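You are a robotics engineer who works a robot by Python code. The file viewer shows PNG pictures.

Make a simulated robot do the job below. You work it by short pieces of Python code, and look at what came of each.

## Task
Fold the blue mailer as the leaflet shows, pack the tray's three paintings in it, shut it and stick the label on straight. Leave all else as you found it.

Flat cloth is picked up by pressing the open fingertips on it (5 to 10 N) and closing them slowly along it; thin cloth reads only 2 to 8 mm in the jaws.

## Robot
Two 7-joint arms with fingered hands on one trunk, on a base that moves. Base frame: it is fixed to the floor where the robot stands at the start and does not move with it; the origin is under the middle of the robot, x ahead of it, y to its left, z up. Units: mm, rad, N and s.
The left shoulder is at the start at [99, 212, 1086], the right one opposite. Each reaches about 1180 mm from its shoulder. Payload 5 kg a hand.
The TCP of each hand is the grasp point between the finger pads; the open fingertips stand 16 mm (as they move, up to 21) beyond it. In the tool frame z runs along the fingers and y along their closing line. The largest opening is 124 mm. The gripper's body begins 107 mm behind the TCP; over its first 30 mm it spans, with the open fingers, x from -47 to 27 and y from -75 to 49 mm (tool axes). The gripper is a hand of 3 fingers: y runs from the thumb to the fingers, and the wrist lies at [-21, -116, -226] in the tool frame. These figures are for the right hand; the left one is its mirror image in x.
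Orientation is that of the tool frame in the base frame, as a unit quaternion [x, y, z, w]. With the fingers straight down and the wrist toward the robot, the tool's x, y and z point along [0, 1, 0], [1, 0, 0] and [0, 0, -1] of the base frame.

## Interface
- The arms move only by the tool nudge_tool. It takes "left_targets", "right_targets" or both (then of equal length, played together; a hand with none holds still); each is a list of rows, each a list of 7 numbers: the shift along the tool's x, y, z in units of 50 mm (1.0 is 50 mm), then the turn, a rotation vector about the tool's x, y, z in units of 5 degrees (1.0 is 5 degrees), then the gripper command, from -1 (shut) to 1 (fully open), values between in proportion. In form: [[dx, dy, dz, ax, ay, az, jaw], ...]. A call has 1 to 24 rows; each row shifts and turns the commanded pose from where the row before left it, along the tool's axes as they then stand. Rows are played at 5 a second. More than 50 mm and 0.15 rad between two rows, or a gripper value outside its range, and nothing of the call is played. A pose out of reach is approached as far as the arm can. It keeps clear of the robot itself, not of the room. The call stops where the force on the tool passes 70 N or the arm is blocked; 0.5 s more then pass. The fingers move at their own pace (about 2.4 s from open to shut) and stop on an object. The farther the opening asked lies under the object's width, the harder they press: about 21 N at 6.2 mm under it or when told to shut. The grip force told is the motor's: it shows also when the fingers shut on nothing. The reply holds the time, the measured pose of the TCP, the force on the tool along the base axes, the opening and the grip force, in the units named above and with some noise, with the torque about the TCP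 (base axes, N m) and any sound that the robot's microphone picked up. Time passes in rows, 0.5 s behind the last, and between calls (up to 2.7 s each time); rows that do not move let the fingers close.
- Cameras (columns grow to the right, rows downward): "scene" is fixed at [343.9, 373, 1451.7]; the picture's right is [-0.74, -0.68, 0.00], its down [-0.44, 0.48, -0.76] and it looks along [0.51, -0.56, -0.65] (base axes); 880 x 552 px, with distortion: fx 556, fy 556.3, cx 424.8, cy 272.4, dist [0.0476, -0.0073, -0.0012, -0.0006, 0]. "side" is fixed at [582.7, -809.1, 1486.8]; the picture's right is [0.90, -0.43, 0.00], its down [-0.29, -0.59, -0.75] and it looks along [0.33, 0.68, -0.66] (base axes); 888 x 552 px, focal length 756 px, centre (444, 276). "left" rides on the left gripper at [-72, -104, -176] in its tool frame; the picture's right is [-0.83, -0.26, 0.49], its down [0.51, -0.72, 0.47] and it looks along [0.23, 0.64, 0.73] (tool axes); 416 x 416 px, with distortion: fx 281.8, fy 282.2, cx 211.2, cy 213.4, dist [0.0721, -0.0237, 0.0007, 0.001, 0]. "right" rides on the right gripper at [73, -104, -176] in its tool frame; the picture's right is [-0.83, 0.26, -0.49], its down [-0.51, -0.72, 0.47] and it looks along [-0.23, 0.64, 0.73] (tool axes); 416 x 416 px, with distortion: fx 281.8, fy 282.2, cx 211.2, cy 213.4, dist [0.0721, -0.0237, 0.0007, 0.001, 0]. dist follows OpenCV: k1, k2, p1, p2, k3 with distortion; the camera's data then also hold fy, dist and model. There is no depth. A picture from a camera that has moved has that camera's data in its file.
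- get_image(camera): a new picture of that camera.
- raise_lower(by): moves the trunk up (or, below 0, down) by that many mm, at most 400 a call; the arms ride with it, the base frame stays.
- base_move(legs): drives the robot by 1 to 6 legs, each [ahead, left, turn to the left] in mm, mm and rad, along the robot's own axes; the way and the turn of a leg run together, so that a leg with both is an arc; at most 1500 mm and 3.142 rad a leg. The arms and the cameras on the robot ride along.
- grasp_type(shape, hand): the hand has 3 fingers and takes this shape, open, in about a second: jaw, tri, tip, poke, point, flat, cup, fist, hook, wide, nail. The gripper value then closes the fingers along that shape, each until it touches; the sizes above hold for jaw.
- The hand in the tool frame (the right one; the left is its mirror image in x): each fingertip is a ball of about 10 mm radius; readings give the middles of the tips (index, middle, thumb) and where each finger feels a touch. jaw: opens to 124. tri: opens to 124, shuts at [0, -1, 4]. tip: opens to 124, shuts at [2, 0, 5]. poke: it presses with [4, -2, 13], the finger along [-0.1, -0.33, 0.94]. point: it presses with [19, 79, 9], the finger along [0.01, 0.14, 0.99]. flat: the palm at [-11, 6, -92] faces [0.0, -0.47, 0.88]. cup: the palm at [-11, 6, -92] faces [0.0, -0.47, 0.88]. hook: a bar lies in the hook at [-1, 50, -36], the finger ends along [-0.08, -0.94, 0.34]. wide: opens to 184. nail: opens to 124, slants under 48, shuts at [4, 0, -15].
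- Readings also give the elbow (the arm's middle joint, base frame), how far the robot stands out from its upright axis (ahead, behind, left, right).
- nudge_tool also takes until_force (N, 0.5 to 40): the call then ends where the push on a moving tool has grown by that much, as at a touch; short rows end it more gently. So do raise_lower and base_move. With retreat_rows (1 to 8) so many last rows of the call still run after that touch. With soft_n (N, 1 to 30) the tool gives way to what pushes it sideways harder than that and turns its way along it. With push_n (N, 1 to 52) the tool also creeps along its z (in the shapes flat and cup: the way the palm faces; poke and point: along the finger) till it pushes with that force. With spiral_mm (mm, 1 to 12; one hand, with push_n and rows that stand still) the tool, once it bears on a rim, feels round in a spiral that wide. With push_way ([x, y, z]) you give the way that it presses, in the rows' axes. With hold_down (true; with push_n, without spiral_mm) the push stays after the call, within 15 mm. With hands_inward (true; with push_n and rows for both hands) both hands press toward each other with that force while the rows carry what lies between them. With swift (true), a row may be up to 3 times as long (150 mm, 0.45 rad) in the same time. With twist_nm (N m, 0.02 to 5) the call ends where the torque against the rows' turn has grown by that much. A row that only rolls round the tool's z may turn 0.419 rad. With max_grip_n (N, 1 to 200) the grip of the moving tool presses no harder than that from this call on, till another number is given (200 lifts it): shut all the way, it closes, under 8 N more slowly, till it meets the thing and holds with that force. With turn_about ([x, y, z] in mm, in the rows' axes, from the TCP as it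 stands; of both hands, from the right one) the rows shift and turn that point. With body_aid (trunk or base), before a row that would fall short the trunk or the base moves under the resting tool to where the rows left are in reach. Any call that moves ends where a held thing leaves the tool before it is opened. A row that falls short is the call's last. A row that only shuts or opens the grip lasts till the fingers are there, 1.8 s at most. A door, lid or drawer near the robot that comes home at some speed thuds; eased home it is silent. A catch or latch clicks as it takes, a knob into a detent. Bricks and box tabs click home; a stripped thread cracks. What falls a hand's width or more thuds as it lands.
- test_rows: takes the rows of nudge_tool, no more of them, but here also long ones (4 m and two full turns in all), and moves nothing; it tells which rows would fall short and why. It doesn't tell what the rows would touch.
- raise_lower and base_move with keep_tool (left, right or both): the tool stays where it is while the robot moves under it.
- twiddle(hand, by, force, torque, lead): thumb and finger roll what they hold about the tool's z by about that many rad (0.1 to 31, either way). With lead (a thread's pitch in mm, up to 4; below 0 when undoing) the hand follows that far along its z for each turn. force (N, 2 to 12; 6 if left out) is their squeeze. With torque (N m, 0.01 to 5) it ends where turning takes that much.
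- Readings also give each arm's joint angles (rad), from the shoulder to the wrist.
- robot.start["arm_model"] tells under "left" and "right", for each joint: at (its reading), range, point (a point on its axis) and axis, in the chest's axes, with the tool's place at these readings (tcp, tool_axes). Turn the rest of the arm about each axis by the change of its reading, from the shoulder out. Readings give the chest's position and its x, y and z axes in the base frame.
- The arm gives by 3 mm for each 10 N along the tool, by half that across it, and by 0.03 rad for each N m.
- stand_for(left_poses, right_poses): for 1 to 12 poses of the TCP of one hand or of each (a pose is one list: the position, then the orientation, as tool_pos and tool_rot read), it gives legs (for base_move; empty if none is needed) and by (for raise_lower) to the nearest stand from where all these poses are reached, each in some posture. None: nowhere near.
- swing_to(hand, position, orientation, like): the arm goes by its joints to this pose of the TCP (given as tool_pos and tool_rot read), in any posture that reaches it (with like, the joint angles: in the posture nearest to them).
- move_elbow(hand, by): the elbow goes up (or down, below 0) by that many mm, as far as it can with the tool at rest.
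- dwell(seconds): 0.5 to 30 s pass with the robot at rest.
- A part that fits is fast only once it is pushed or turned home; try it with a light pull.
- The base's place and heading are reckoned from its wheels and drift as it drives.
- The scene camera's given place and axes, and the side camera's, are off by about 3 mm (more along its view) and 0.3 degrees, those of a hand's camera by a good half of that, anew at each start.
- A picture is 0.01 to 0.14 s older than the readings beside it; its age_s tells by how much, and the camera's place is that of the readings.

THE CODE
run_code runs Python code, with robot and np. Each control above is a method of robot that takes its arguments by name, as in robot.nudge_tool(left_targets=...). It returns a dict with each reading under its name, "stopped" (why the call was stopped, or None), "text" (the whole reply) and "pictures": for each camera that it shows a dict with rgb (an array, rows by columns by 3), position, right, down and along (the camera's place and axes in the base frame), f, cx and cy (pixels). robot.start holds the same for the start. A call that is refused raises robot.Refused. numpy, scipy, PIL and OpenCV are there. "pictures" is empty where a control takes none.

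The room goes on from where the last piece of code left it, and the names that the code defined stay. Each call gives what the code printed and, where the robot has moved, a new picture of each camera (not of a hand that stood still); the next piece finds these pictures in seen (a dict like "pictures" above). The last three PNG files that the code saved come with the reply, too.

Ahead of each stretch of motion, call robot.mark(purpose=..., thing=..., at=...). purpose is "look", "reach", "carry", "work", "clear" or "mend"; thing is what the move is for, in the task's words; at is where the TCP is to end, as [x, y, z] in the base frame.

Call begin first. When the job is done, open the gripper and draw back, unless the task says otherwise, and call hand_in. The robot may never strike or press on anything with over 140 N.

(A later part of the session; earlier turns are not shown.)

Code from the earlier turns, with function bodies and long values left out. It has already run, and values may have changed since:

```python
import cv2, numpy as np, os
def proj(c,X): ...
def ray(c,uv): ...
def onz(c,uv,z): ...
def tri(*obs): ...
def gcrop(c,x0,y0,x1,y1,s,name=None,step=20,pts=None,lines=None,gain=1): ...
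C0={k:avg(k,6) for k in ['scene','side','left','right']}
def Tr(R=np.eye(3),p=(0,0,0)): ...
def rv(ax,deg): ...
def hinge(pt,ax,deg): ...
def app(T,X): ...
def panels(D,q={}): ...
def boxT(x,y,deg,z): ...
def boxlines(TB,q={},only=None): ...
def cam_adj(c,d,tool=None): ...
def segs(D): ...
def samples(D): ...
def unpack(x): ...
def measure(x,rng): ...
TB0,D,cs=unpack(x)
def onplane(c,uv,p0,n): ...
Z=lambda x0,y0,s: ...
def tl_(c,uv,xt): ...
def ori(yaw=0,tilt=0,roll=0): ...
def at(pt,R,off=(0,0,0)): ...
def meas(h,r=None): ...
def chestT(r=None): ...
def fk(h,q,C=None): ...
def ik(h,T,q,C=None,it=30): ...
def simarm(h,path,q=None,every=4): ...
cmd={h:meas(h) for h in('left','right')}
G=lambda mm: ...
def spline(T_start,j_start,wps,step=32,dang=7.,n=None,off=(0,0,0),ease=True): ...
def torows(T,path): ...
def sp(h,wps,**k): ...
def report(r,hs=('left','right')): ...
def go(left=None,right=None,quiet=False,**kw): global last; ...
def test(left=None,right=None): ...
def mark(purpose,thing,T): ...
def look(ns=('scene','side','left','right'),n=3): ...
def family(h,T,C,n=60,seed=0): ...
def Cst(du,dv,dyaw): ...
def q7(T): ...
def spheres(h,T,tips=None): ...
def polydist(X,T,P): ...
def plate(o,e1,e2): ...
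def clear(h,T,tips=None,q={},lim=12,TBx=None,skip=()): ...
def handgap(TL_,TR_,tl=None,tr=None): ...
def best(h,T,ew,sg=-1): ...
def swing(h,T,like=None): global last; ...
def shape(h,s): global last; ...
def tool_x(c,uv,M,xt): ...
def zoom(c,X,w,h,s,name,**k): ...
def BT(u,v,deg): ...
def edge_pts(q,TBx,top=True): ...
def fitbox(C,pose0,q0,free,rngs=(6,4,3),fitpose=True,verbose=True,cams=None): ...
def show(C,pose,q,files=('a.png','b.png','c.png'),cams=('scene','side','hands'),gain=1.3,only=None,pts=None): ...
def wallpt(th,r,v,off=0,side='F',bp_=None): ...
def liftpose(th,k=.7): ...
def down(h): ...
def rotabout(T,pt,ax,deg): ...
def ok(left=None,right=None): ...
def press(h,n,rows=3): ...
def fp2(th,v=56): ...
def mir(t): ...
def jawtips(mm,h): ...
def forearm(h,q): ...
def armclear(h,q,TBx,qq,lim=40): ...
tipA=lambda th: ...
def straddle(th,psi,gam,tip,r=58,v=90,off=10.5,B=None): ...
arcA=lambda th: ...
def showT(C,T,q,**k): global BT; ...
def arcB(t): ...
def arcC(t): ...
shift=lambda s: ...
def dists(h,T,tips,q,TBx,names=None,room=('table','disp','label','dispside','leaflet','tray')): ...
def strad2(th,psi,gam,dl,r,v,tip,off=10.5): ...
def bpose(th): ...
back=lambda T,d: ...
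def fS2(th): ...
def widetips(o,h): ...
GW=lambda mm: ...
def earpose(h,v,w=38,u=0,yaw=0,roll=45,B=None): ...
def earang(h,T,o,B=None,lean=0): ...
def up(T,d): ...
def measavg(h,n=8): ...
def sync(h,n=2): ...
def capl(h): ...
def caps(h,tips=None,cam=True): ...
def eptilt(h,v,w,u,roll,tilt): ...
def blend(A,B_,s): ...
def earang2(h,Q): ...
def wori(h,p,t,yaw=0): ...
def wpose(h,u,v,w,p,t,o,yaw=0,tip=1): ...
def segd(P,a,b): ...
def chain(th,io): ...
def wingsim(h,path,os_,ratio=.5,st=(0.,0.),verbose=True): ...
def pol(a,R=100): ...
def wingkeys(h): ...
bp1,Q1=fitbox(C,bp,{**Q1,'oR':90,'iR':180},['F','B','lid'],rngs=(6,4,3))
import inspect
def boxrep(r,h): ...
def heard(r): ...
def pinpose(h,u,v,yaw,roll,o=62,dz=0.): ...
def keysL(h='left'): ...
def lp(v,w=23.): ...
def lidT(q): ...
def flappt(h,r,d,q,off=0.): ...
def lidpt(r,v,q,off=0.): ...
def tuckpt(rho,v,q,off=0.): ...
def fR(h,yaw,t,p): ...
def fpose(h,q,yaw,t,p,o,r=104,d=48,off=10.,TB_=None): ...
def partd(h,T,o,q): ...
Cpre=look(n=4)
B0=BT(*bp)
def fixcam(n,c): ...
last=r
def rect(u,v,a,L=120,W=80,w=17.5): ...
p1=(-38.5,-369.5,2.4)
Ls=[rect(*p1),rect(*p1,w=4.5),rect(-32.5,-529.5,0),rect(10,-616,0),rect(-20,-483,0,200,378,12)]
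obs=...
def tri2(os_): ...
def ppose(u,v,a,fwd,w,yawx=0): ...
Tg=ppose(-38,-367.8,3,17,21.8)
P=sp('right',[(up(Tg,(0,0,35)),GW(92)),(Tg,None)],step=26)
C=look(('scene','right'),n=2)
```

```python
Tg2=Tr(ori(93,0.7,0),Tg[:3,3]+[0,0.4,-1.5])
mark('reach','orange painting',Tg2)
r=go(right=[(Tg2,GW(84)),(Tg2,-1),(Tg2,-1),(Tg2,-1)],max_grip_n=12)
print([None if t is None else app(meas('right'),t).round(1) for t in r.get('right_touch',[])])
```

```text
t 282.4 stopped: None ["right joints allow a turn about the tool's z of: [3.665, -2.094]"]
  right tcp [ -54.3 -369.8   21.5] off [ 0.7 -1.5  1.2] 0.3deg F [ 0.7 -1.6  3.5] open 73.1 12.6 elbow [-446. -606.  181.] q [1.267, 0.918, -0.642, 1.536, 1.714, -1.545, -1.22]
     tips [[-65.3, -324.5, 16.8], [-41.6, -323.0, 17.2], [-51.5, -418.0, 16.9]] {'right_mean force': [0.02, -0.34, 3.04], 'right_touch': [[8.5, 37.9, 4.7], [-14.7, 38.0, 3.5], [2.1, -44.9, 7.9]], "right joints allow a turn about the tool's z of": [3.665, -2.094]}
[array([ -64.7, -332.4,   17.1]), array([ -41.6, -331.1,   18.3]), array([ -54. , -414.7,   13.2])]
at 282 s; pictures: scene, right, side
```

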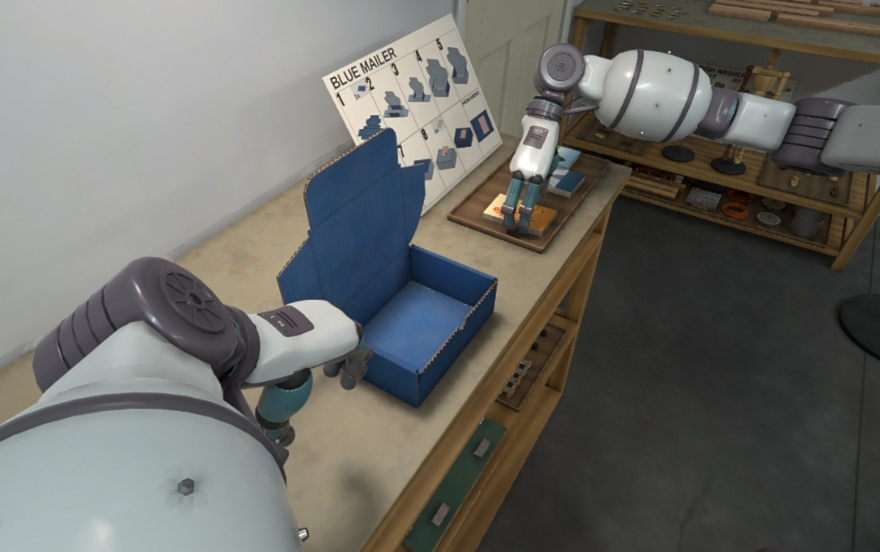

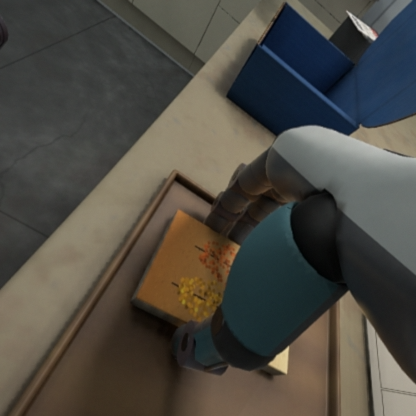

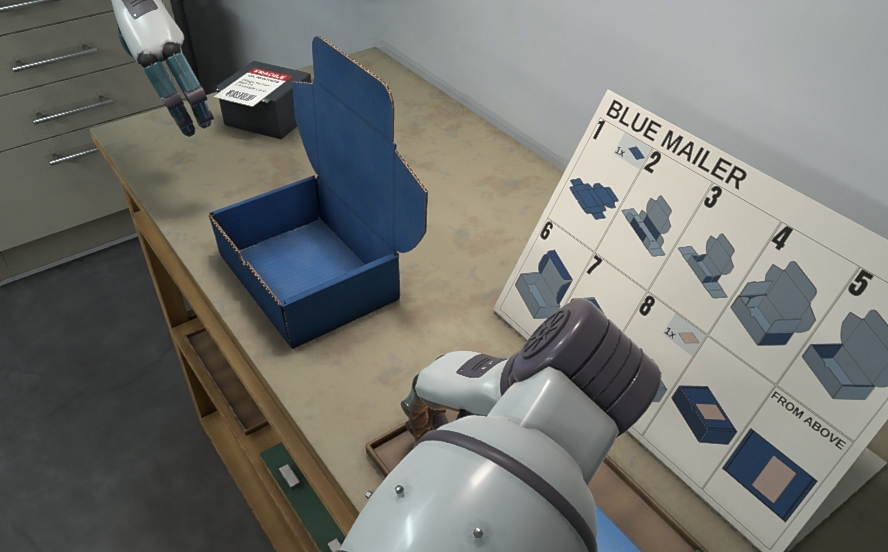

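```python
Tl=up(Tg2,(0,2,26))
mark('carry','orange painting',Tl)
r=go(right=[(up(Tg2,(0,0,5)),-1),(up(Tg2,(0,1,15)),-1),(Tl,-1),(Tl,-1),(Tl,-1)])
C=look(('scene','right'),n=2)
Hp=np.linalg.inv(up(Tg2,(0,0,1.2)))@Tr(rv((0,0,1),3),(-37.6,-370.2,17.5))   # painting top centre in the tool frame
def prect(T): return [app(T,np.array([(x*60,y*40,z) for x,y in((1,1),(1,-1),(-1,-1),(-1,1),(1,1))],float)) for z in(0,-13)]
gcrop(C['right'],60,130,330,416,4,'a.png',gain=1.3,lines=prect(meas('right')@Hp))
zoom(C['scene'],Tl[:3,3],150,110,7,'b.png',lines=prect(meas('right')@Hp))
```

```text
t 283.5 stopped: None ["right joints allow a turn about the tool's z of: [3.665, -2.094]"]
  right tcp [ -54.6 -366.9   45.7] off [ 0.4 -0.6 -0.6] 0.3deg F [0.4 0.2 0.2] open 67.4 11.6 elbow [-443. -609.  190.] q [1.3, 0.93, -0.648, 1.557, 1.74, -1.559, -1.19]
     tips [[-66.4, -324.4, 41.4], [-41.4, -321.9, 42.7], [-52.6, -412.7, 41.0]] {'right_mean force': [-0.01, 0.36, -0.2], 'right_touch': [[9.2, 35.3, 4.2], [-14.5, 36.2, 3.7], [0.0, -36.8, 4.0]], "right joints allow a turn about the tool's z of": [3.665, -2.094]}
at 284 s; pictures: scene, right, side, a.png, b.png
```

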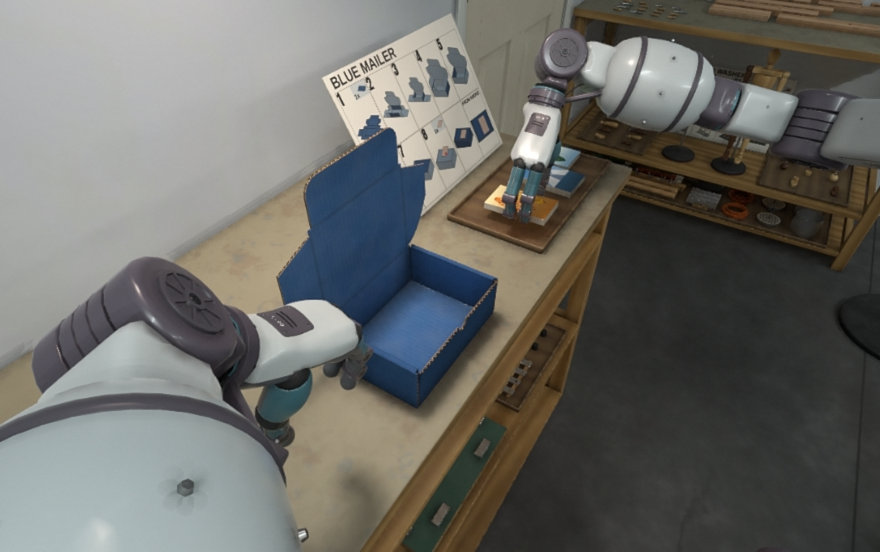

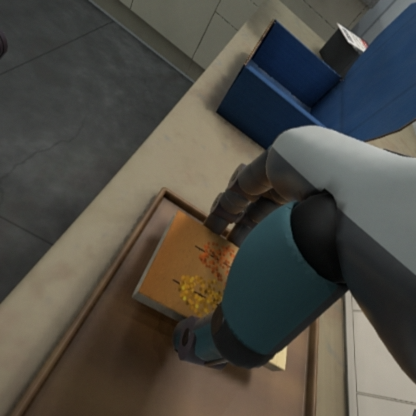

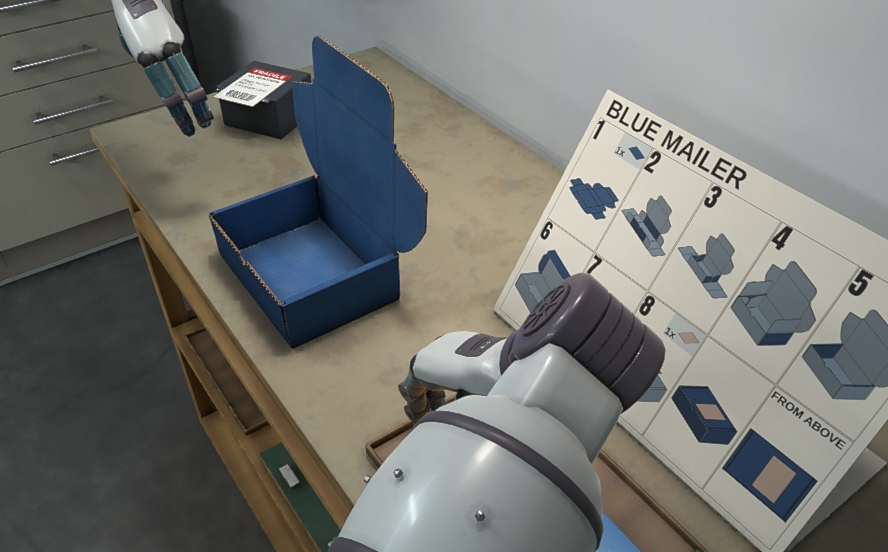

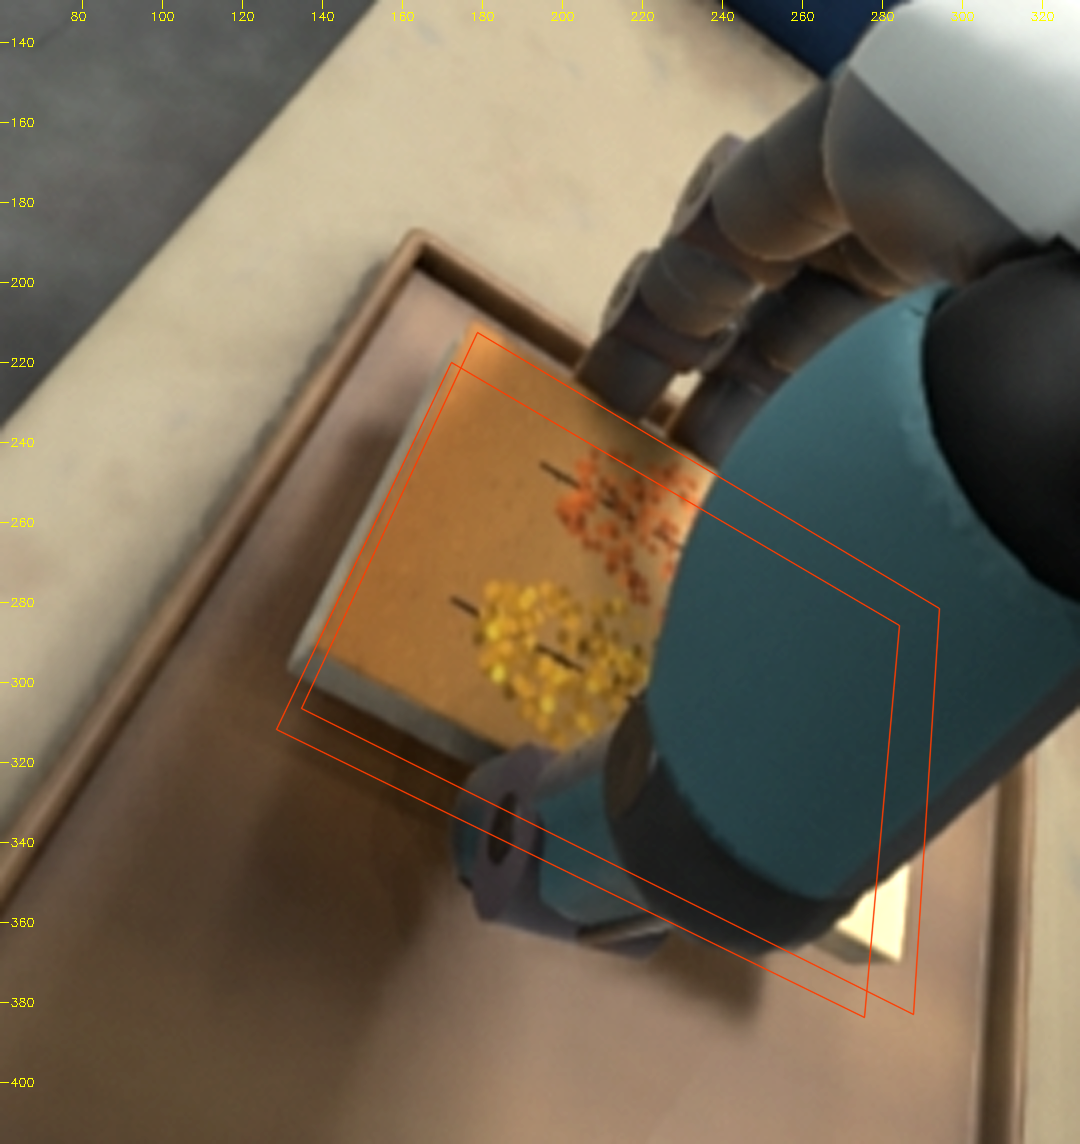

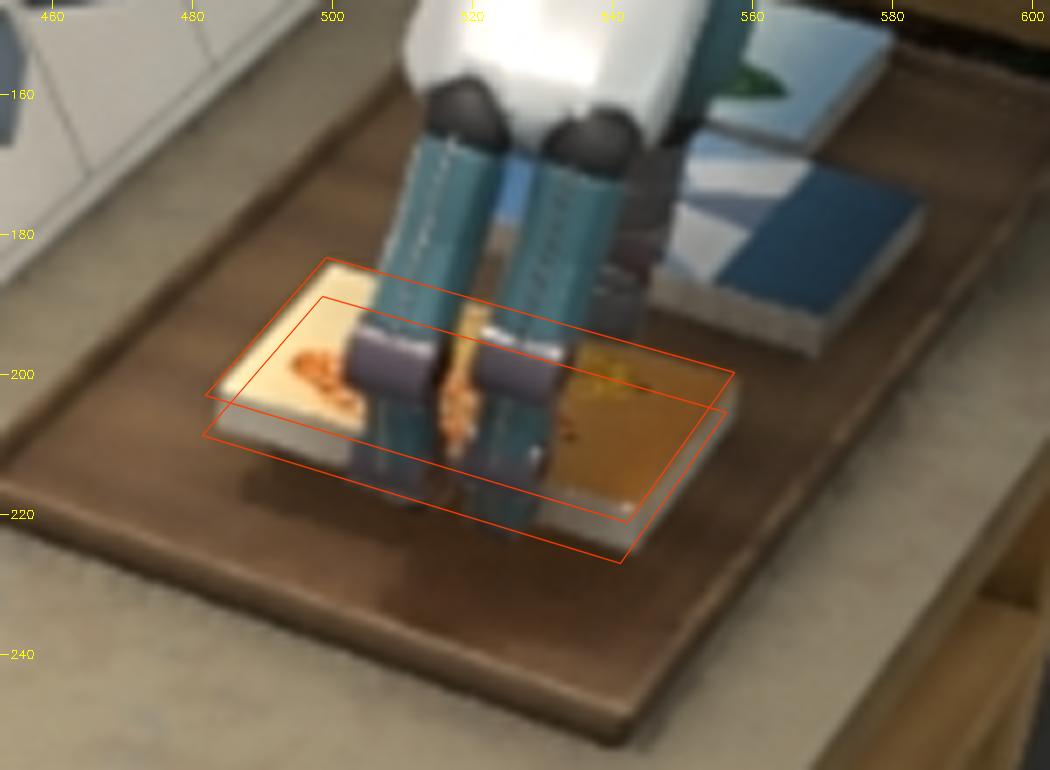

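```python
mark('carry','orange painting',Tl)
r=go(right=[(Tl,-1)]*3,max_grip_n=4)
Cb=C;C=look(('scene','right'),n=2)
Hp=np.linalg.inv(up(Tg2,(0,0,1.2)))@Tr(rv((0,0,1),3),(-37.6,-368.6,17.5))
gcrop(C['right'],60,130,330,416,4,'a.png',gain=1.3)
zoom(C['scene'],Tl[:3,3],150,110,7,'b.png',lines=prect(meas('right')@Hp))
```

```text
t 284.6 stopped: None ["right joints allow a turn about the tool's z of: [3.665, -2.094]"]
  right tcp [ -54.6 -366.9   45.5] off [ 0.4 -0.6 -0.8] 0.3deg F [ 0.6 -0.1 -0.5] open 69.1 4.1 elbow [-443. -609.  190.] q [1.3, 0.93, -0.648, 1.557, 1.74, -1.559, -1.19]
     tips [[-65.9, -323.2, 41.2], [-42.2, -322.1, 40.9], [-52.5, -413.1, 40.2]] {'right_mean force': [0.09, -0.03, -0.44], 'right_touch': [[9.4, 37.2, 5.1], [-14.8, 37.7, 4.8], [0.5, -38.3, 3.8]], "right joints allow a turn about the tool's z of": [3.665, -2.094]}
at 285 s; pictures: scene, side, a.png, b.png
```

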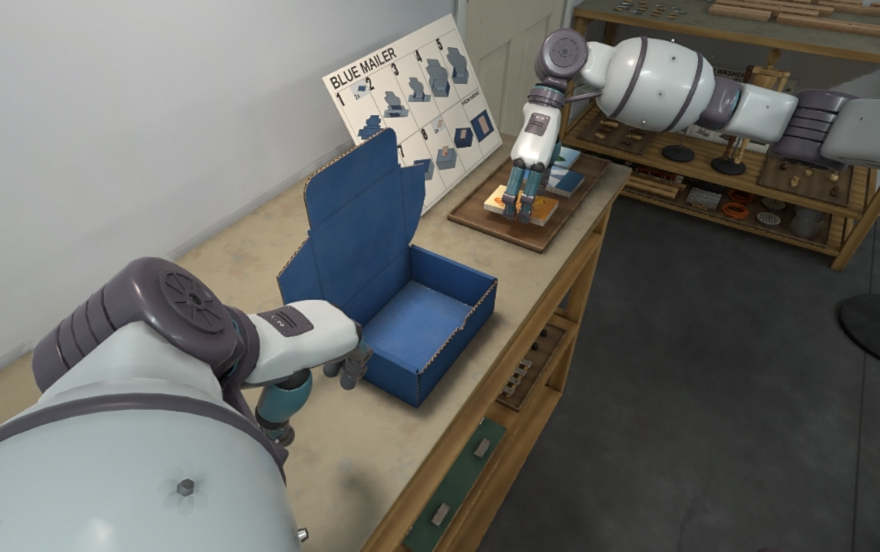

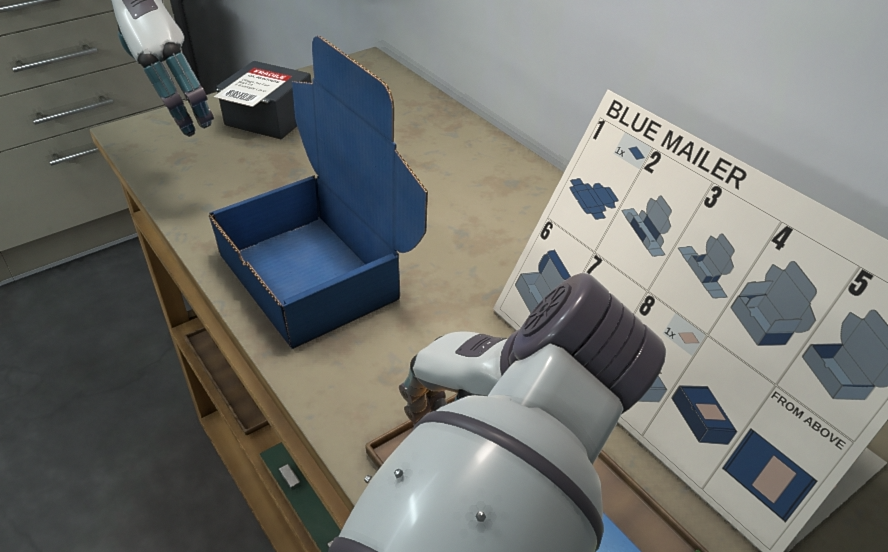

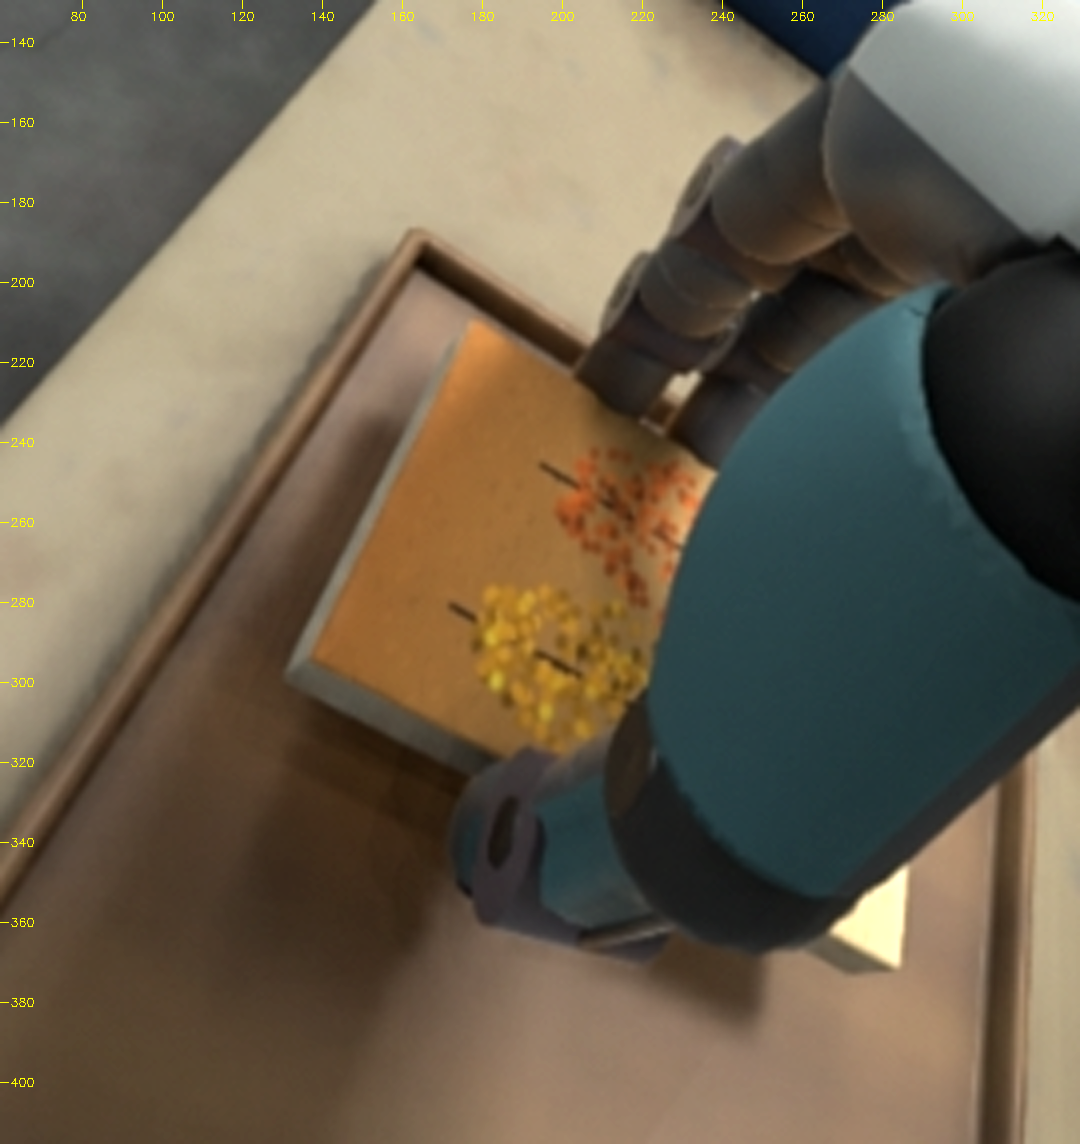

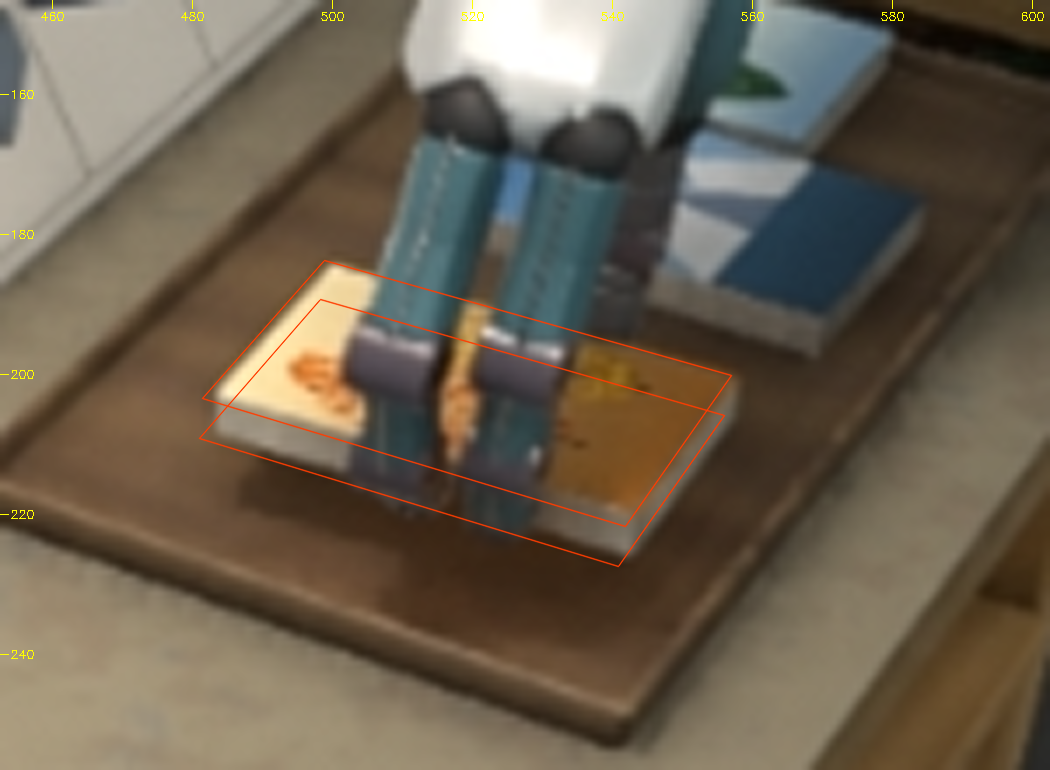

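```python
def placepose(fwd,k,uc=3.,vc=0.): return B0@Tr(ori(90,0.7,0),(uc-fwd,vc,1+17+13*k+0.6))
def carry(Tp,frm,extra=()):
    Ta=up(Tp,(0,0,0));Ta[2,3]=118
    T1=blend(frm,Ta,.12);T1[2,3]=max(frm[2,3]+38,85)
    T2=blend(frm,Ta,.5);T2[2,3]=128;T2[1,3]=min(T2[1,3],-190)
    T3=up(Ta,(-2,-22,0));T4=up(Tp,(0,0,0));T4[2,3]=88
    return [(T1,None),(T2,None),(T3,None),(T4,None),(Tp,None)]
Tp=placepose(17,0)
P=sp('right',carry(Tp,cmd['right']),step=30);print(len(P))
def paintclear(T,Hp):
    X=app(T@Hp,np.array([(x,y,z) for x in np.linspace(-60,60,9) for y in np.linspace(-40,40,7) for z in(0,-13)]))
    return {n:round(float(d)) for n,(Tq,Pn) in panels(D,Q1).items() for d in[polydist(X,B0@Tq,Pn).min()-1] if d<16}
q=np.array(last['right_joint angles'])
for T,j in P:
    q,e,pts=ik('right',T,q)
    print(T[:3,3].round(),paintclear(T,Hp),clear('right',T,widetips(76,'right'),Q1,TBx=B0,lim=16),armclear('right',q,B0,Q1,lim=25))
print(clear('right',Tp,widetips(92,'right'),Q1,TBx=B0,lim=16),handgap(cmd['left'],Tp,widetips(64,'left'),widetips(92,'right')),ok(right=P))
```

```text
18
[ -55. -357.   57.] {} {} {}
[ -55. -336.   77.] {} {} {}
[ -54. -313.   90.] {} {} {}
[ -54. -288.  103.] {} {} {}
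[ -54. -261.  114.] {} {} {}
[ -54. -233.  122.] {} {} {}
[ -53. -205.  127.] {} {} {}
[ -53. -178.  128.] {} {} {}
[ -53. -148.  127.] {} {} {}
[ -53. -117.  126.] {} {} {}
[-54. -87. 125.] {} {} {}
[-54. -59. 122.] {} {} {}
[-54. -35. 119.] {} {} {}
[-53. -14. 106.] {} {} {}
[-52.  -6.  79.] {} {} {}
[-52.  -6.  53.] {'B': 15} {'tuck': ('wrist', 13.1)} {'tuck': 24}
[-52.  -6.  30.] {'floor': 11, 'B': 13} {'floor': ('t3', 12.9), 'tuck': ('wrist', 12.1), 'table': ('t3', 14.9)} {'tuck': 23}
[-52.  -6.  20.] {'floor': 1, 'B': 12} {'floor': ('t3', 2.0), 'lid': ('wrist', 12.8), 'tuck': ('wrist', 11.6), 'dR': ('wrist', 14.0), 'table': ('t3', 4.0)} {'lid': 23, 'tuck': 22, 'dR': 24}
{'floor': ('t3', 1.9), 'lid': ('wrist', 12.8), 'tuck': ('wrist', 11.6), 'iL': ('m1', 15.9), 'dR': ('wrist', 14.0), 'table': ('t3', 3.9)} ('m3', 'm1', 137) True
at 285 s; pictures: scene, side
```

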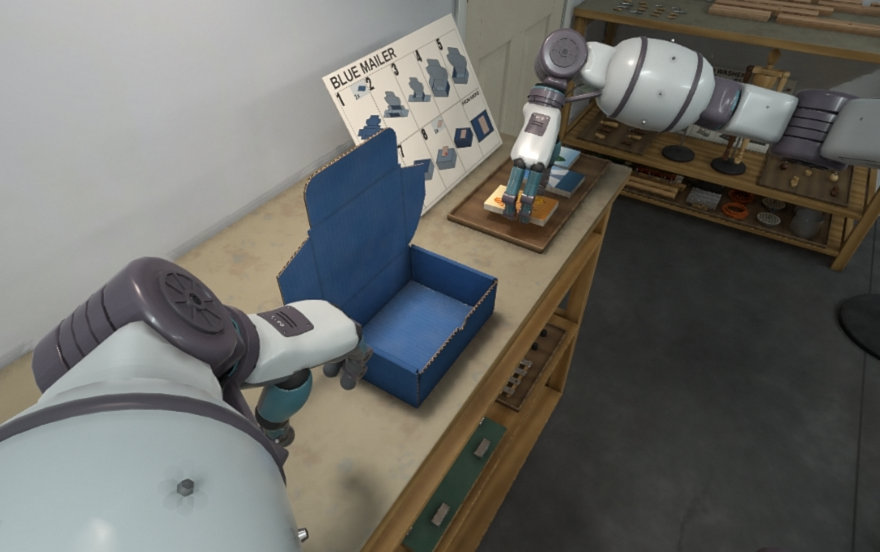

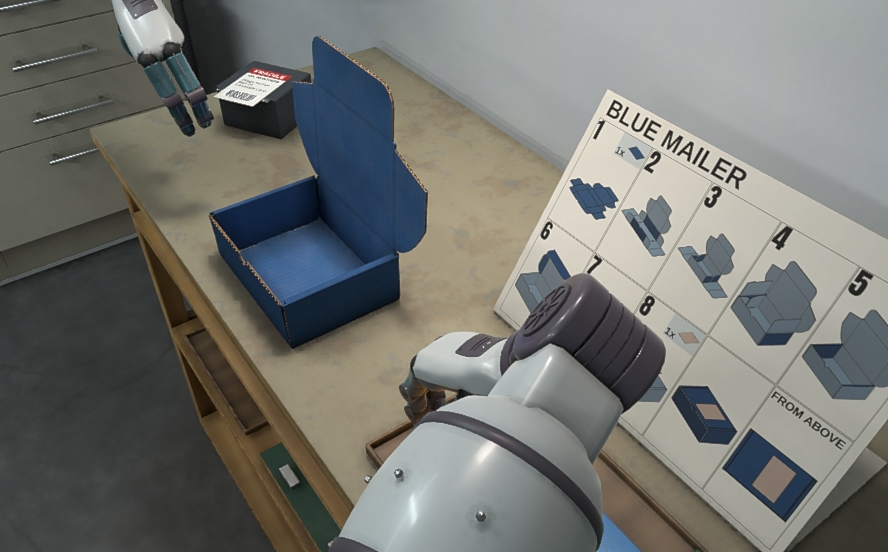

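```python
mark('carry','orange painting',Tp)
r=go(right=P)
C=look(n=2)
gcrop(C['right'],60,130,330,416,4,'a.png',gain=1.5)
zoom(C['scene'],app(B0,(0,0,30)),220,190,5,'b.png',gain=1.2)
```

```text
t 288.6 stopped: None ["right joints allow a turn about the tool's z of: [2.094, -2.618]"]
  right tcp [-49.6  -7.5  19.2] off [ 2.  -1.1 -0.4] 0.4deg F [ 0.1 -0.1  2.3] open 69.2 4.3 elbow [-326. -434.  132.] q [1.407, 0.482, -0.899, 1.656, 1.391, -1.36, -0.667]
     tips [[-58.4, 36.9, 15.2], [-34.7, 36.6, 14.9], [-50.2, -53.7, 13.6]] {'right_touch': [[8.8, 38.2, 4.8], [-15.5, 38.5, 5.0], [2.7, -45.4, 9.8]], "right joints allow a turn about the tool's z of": [2.094, -2.618]}
at 289 s; pictures: scene, right, side, a.png, b.png
```

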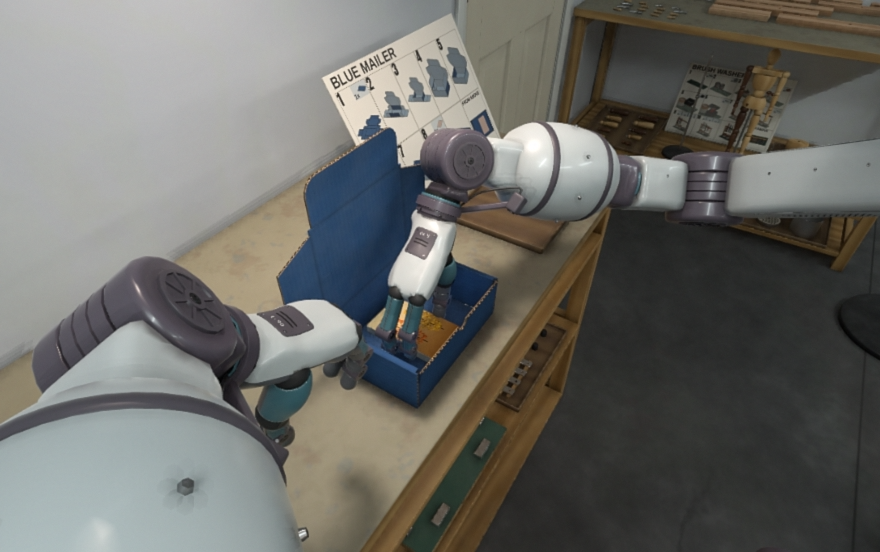

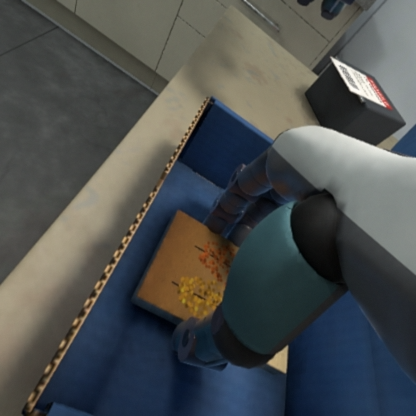

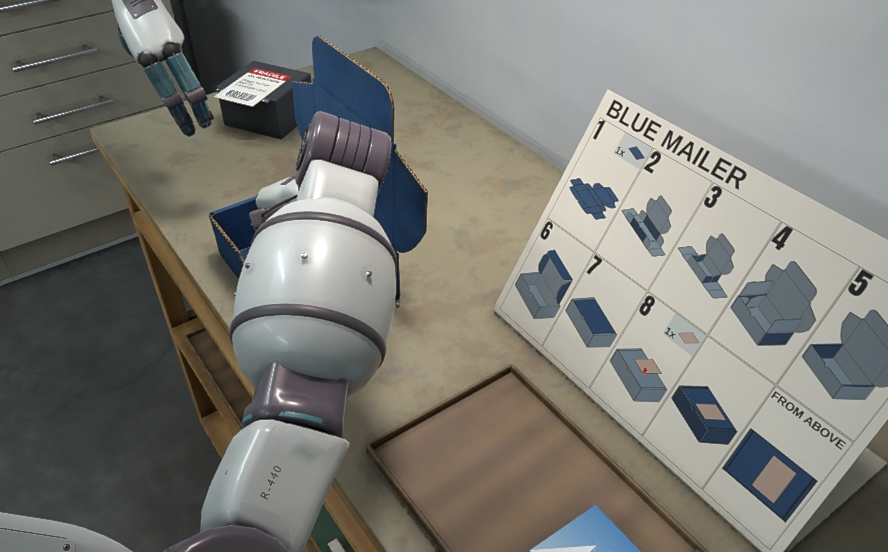

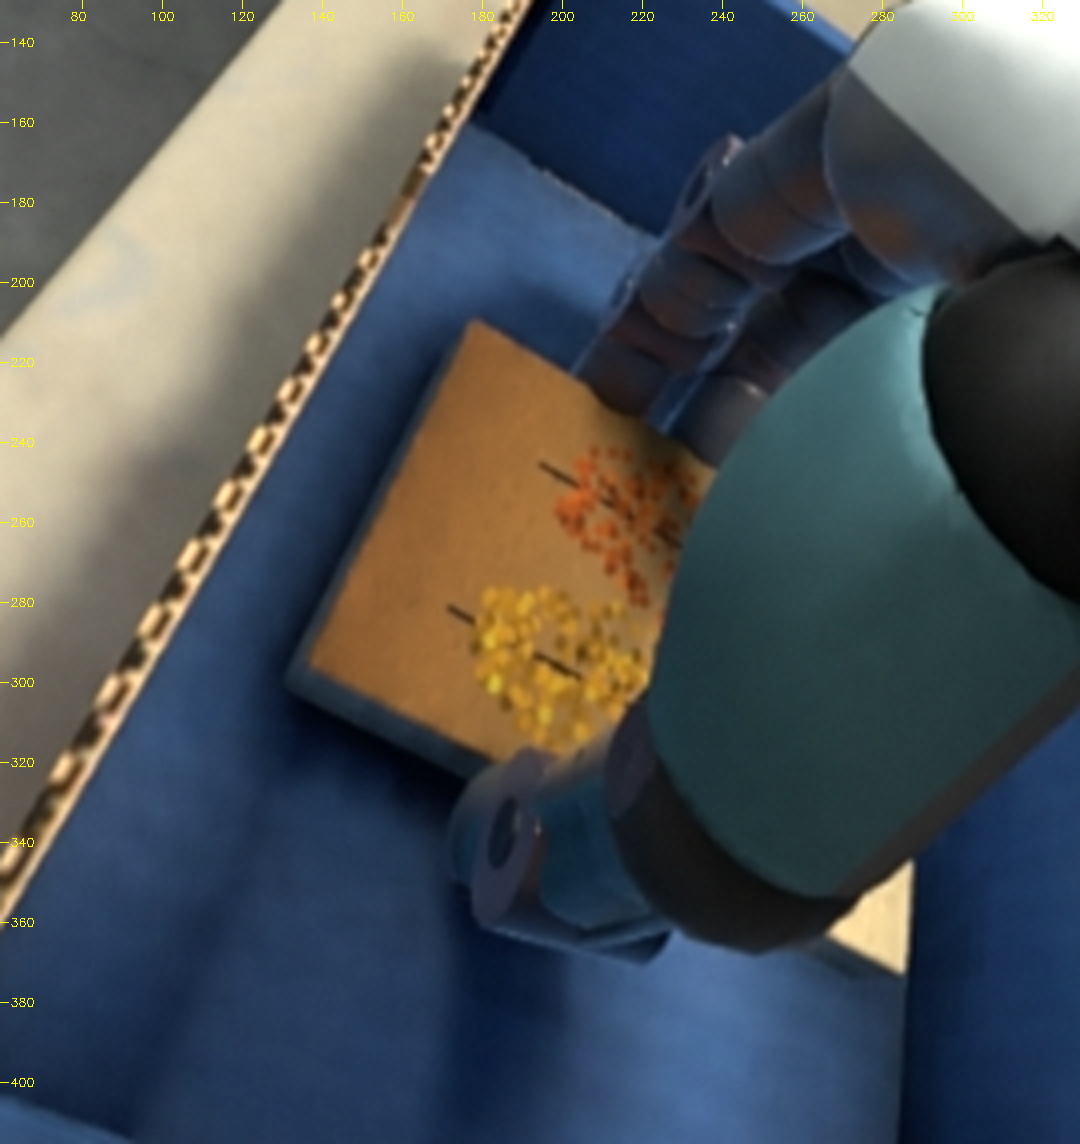

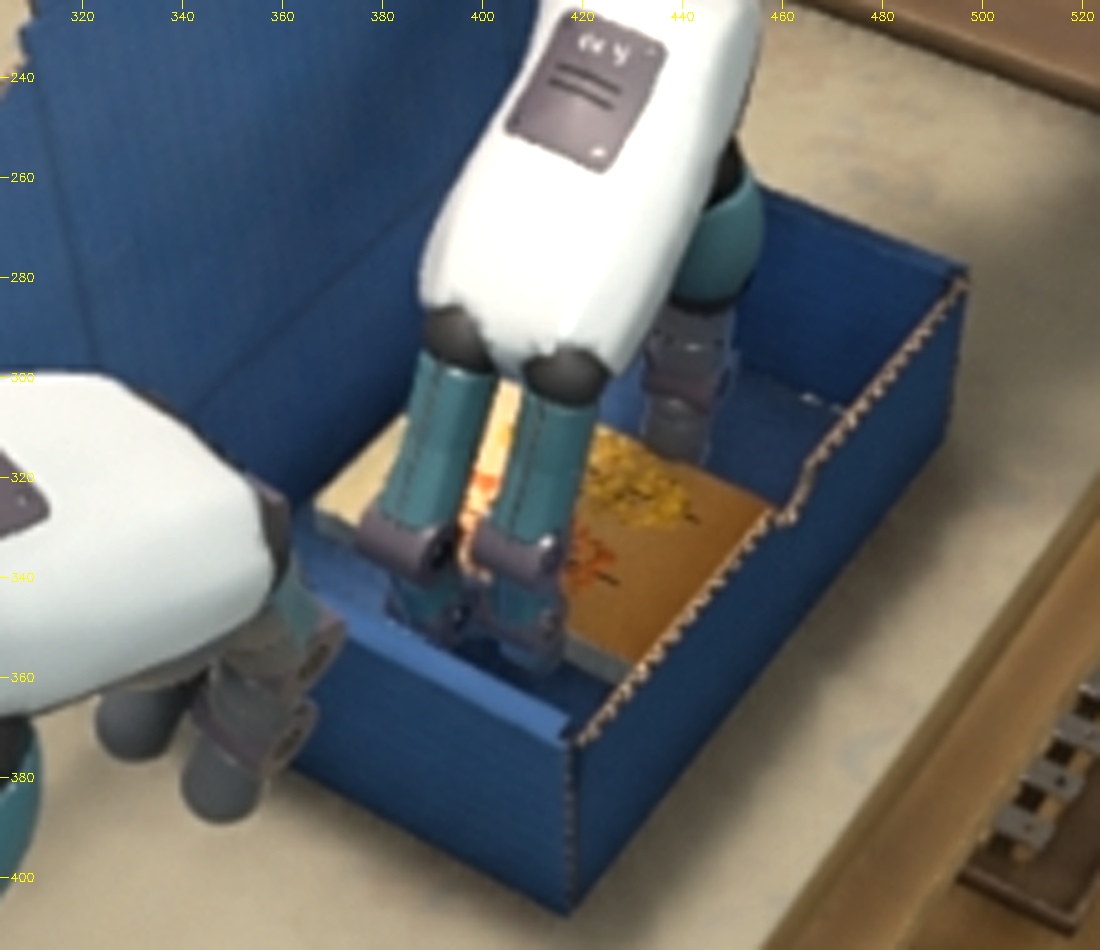

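```python
cS0=dict(C['scene']);cS0['rgb']=C0['scene']['rgb']
Ls=[rect(-32.5,-529.5,0),rect(10,-616,0)]
gcrop(cS0,500,125,625,210,9,'a.png',gain=1.25,step=10)
gcrop(C['side'],500,480,700,552,5,'b.png',gain=1.1,lines=Ls)
```

```text
at 289 s; pictures: a.png, b.png
```

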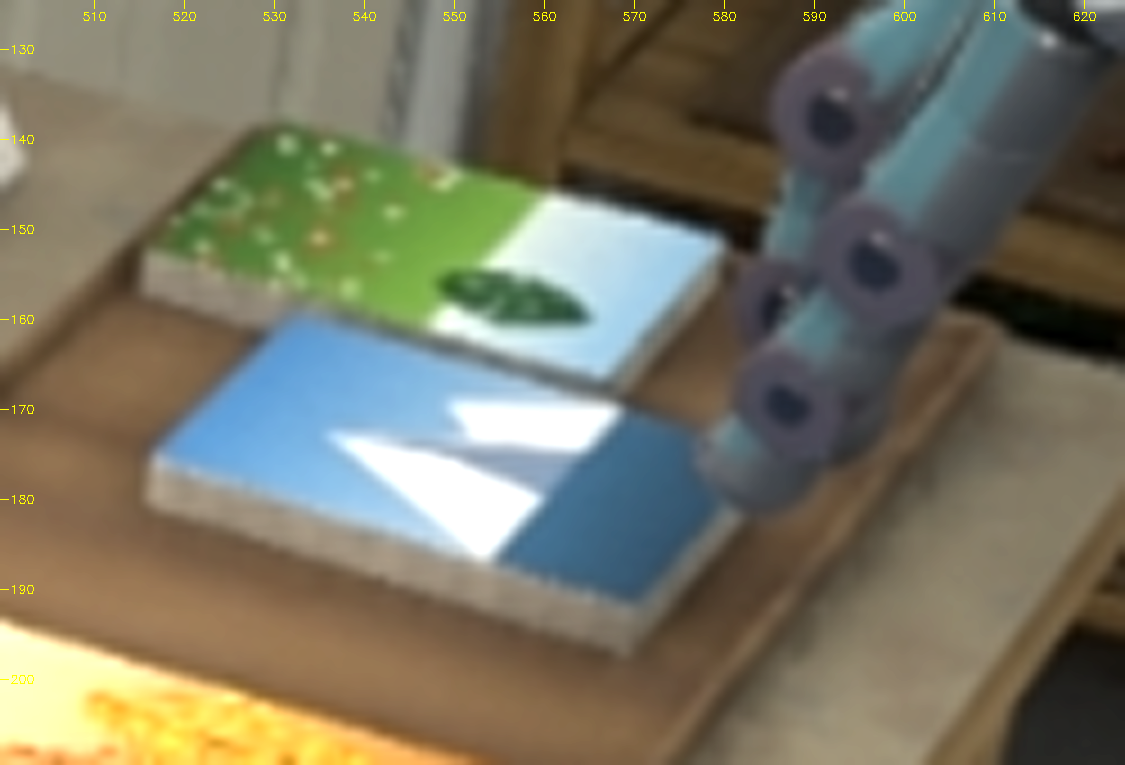

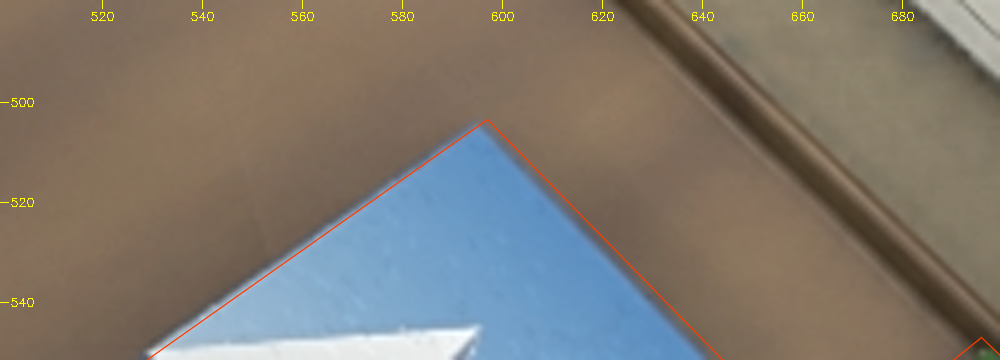

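```python
for nm,uv in dict(p2BL=(516,175.2),p2FL=(570.3,192),p2BR=(531.5,158.7),p2FR=(584,174.3),p3BL=(515.3,152.3),p3FL=(566.5,167.3),p3FR=(579.8,151.3),p3BR=(530,137.7)).items(): print(nm,onz(cS0,np.array(uv,float),17.5).round(1))
print('side',onz(C['side'],np.array([[595,504.3],[529,550.],[640.5,551]]),17.5).round(1))
print('tray FR',onz(cS0,np.array([611,160.5]),12).round(1))
```

```text
p2BL [  25.5 -489.    17.5]
p2FL [ -94.7 -489.    17.5]
p2BR [  27.2 -570.2   17.5]
p2FR [ -93.1 -569.    17.5]
p3BL [  69.7 -577.    17.5]
p3FL [ -51.3 -576.6   17.5]
p3FR [ -49.6 -658.2   17.5]
p3BR [  71.2 -657.8   17.5]
side [[  25.1 -489.1   17.5]
 [ -58.4 -488.4   17.5]
 [  25.1 -548.9   17.5]]
tray FR [-119.3 -665.5   12. ]
at 289 s; pictures: none, as the robot has not moved
```

```python
def fetch(Tg,o=92,wtop=112):
    c=cmd['right'].copy();c1=up(c,(0,0,1.2))
    P0=[(c1,GW(84)),(up(c,(0,0,3)),GW(o))]
    T1=up(c,(0,0,0));T1[2,3]=max(72,c[2,3]+30)
    T2=blend(c,Tg,.1);T2[2,3]=wtop
    T3=blend(c,Tg,.45);T3[2,3]=wtop+4
    T4=blend(c,Tg,.93);T4[2,3]=Tg[2,3]+58
    return P0+spline(P0[-1][0],GW(o),[(T1,None),(T2,None),(T3,None),(T4,None),(up(Tg,(0,0,25)),None),(Tg,None)],step=40)
def gpose(u,v,a,fwd,w): 
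    T=ppose(u,v,a,fwd,w);T[:3,:3]=ori(90+a,0.4,0);return T
Tg=gpose(-34,-527.7,-0.3,34,21.6)
P=fetch(Tg);print(len(P))
for T,j in P: print(T[:3,3].round(),clear('right',T,widetips(92,'right'),Q1,TBx=B0,lim=14,skip=('tray','paint','table','floor')))
q=simarm('right',P,every=6);print(ok(right=P))
```

```text
20
[-52.  -6.  21.] {'lid': ('wrist', 13.1), 'tuck': ('wrist', 11.7)}
[-52.  -6.  23.] {'lid': ('wrist', 13.6), 'tuck': ('wrist', 11.8)}
[-52.  -6.  44.] {'tuck': ('wrist', 12.6)}
[-52.  -7.  78.] {}
[-53. -37. 105.] {}
[-54. -73. 113.] {}
[ -55. -109.  114.] {}
[ -56. -147.  115.] {}
[ -57. -187.  116.] {}
[ -59. -225.  116.] {}
[ -60. -263.  116.] {}
[ -61. -302.  114.] {}
[ -62. -341.  110.] {}
[ -63. -380.  105.] {}
[ -65. -418.   99.] {}
[ -66. -454.   90.] {}
[ -67. -487.   81.] {}
[ -68. -521.   60.] {}
[ -68. -528.   36.] {}
[ -68. -528.   22.] {}
right 0 [ 1.41  0.48 -0.9   1.67  1.39 -1.36 -0.66] err 0.000 elbow [-324. -436.  129.] wrist [ -31. -125.  245.]
right 6 [ 1.46  0.64 -0.78  1.75  1.55 -1.48 -0.68] err 0.000 elbow [-339. -504.  174.] wrist [ -34. -228.  338.]
right 12 [ 1.36  0.94 -0.63  1.66  1.75 -1.57 -1.02] err 0.000 elbow [-437. -614.  209.] wrist [ -41. -459.  335.]
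right 18 [ 1.25  1.06 -0.58  1.36  1.81 -1.62 -1.43] err 0.000 elbow [-489. -648.  221.] wrist [ -47. -645.  260.]
right 19 [ 1.24  1.06 -0.59  1.35  1.81 -1.6  -1.44] err 0.000 elbow [-489. -646.  216.] wrist [ -47. -645.  246.]
True
at 289 s; pictures: scene, side
```

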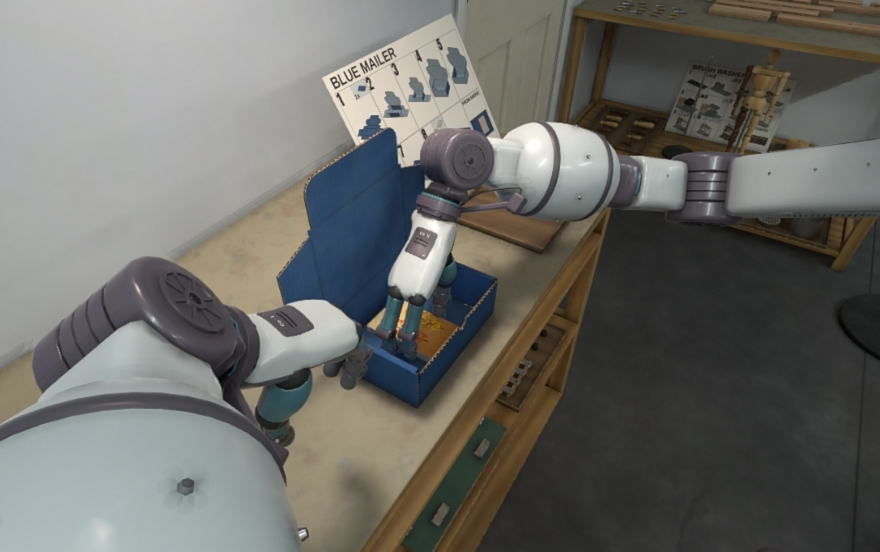

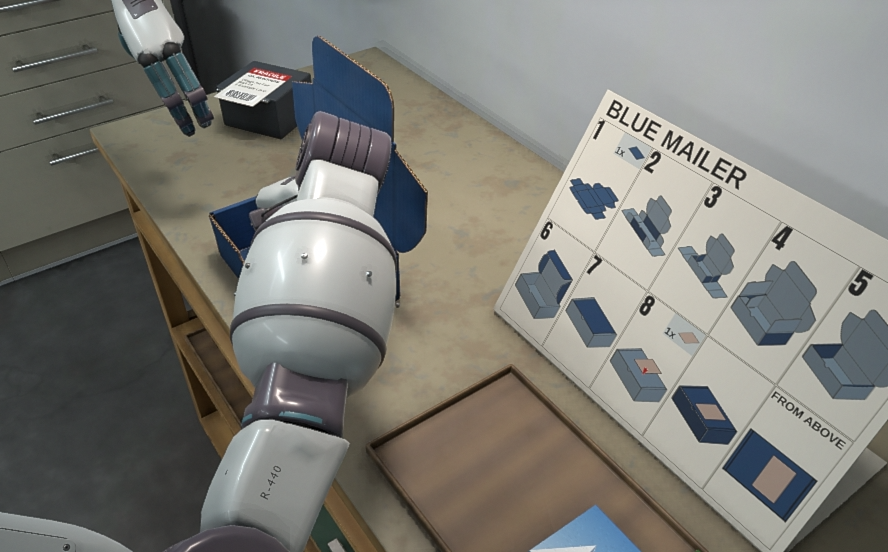

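```python
def fetch(Tg,o=92,wtop=112,pre=38):
    c=cmd['right'].copy();c1=up(c,(0,0,1.2))
    P0=[(c1,GW(84)),(up(c,(0,0,3)),GW(o))]
    T1=up(c,(0,0,0));T1[2,3]=max(80,c[2,3]+30)
    T2=blend(c,Tg,.1);T2[2,3]=wtop
    T3=blend(c,Tg,.45);T3[2,3]=wtop+4
    T4=blend(c,Tg,.92);T4[2,3]=Tg[2,3]+66
    return P0+spline(P0[-1][0],GW(o),[(T1,None),(T2,None),(T3,None),(T4,None),(up(Tg,(0,0,pre)),None),(Tg,None)],step=38)
P=fetch(Tg);print(len(P),[T[:3,3].round().tolist() for T,j in P[-4:]])
mark('reach','blue painting',Tg)
r=go(right=P)
C=look(n=2)
gcrop(C['right'],60,130,330,416,4,'a.png',gain=1.3,lines=[rect(-34,-527.7,-.3),rect(10,-616,0)])
cb=B0@Tr(np.eye(3),(4,-1.5,14))
zoom(C['scene'],app(B0,(0,0,30)),200,170,5,'b.png',gain=1.2,lines=prect(cb))
zoom(C['side'],app(B0,(0,0,30)),240,200,5,'c.png',gain=1.2,lines=prect(cb))
```

```text
21 [[-67.0, -498.0, 83.0], [-68.0, -527.0, 61.0], [-68.0, -528.0, 36.0], [-68.0, -528.0, 22.0]]
t 293.3 stopped: None ["right joints allow a turn about the tool's z of: [4.014, -1.745]"]
  right tcp [ -67.6 -528.9   21.2] off [ 0.4 -1.4 -0.4] 0.3deg F [ 0.2 -0.  -0.1] open 92.5 0.0 elbow [-489. -645.  214.] q [1.236, 1.054, -0.583, 1.342, 1.806, -1.609, -1.449]
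     tips [[-76.1, -473.8, 16.9], [-51.5, -473.7, 17.0], [-67.5, -586.5, 17.0]] {"right joints allow a turn about the tool's z of": [4.014, -1.745]}
at 293 s; pictures: scene, right, side, a.png, b.png, c.png
```

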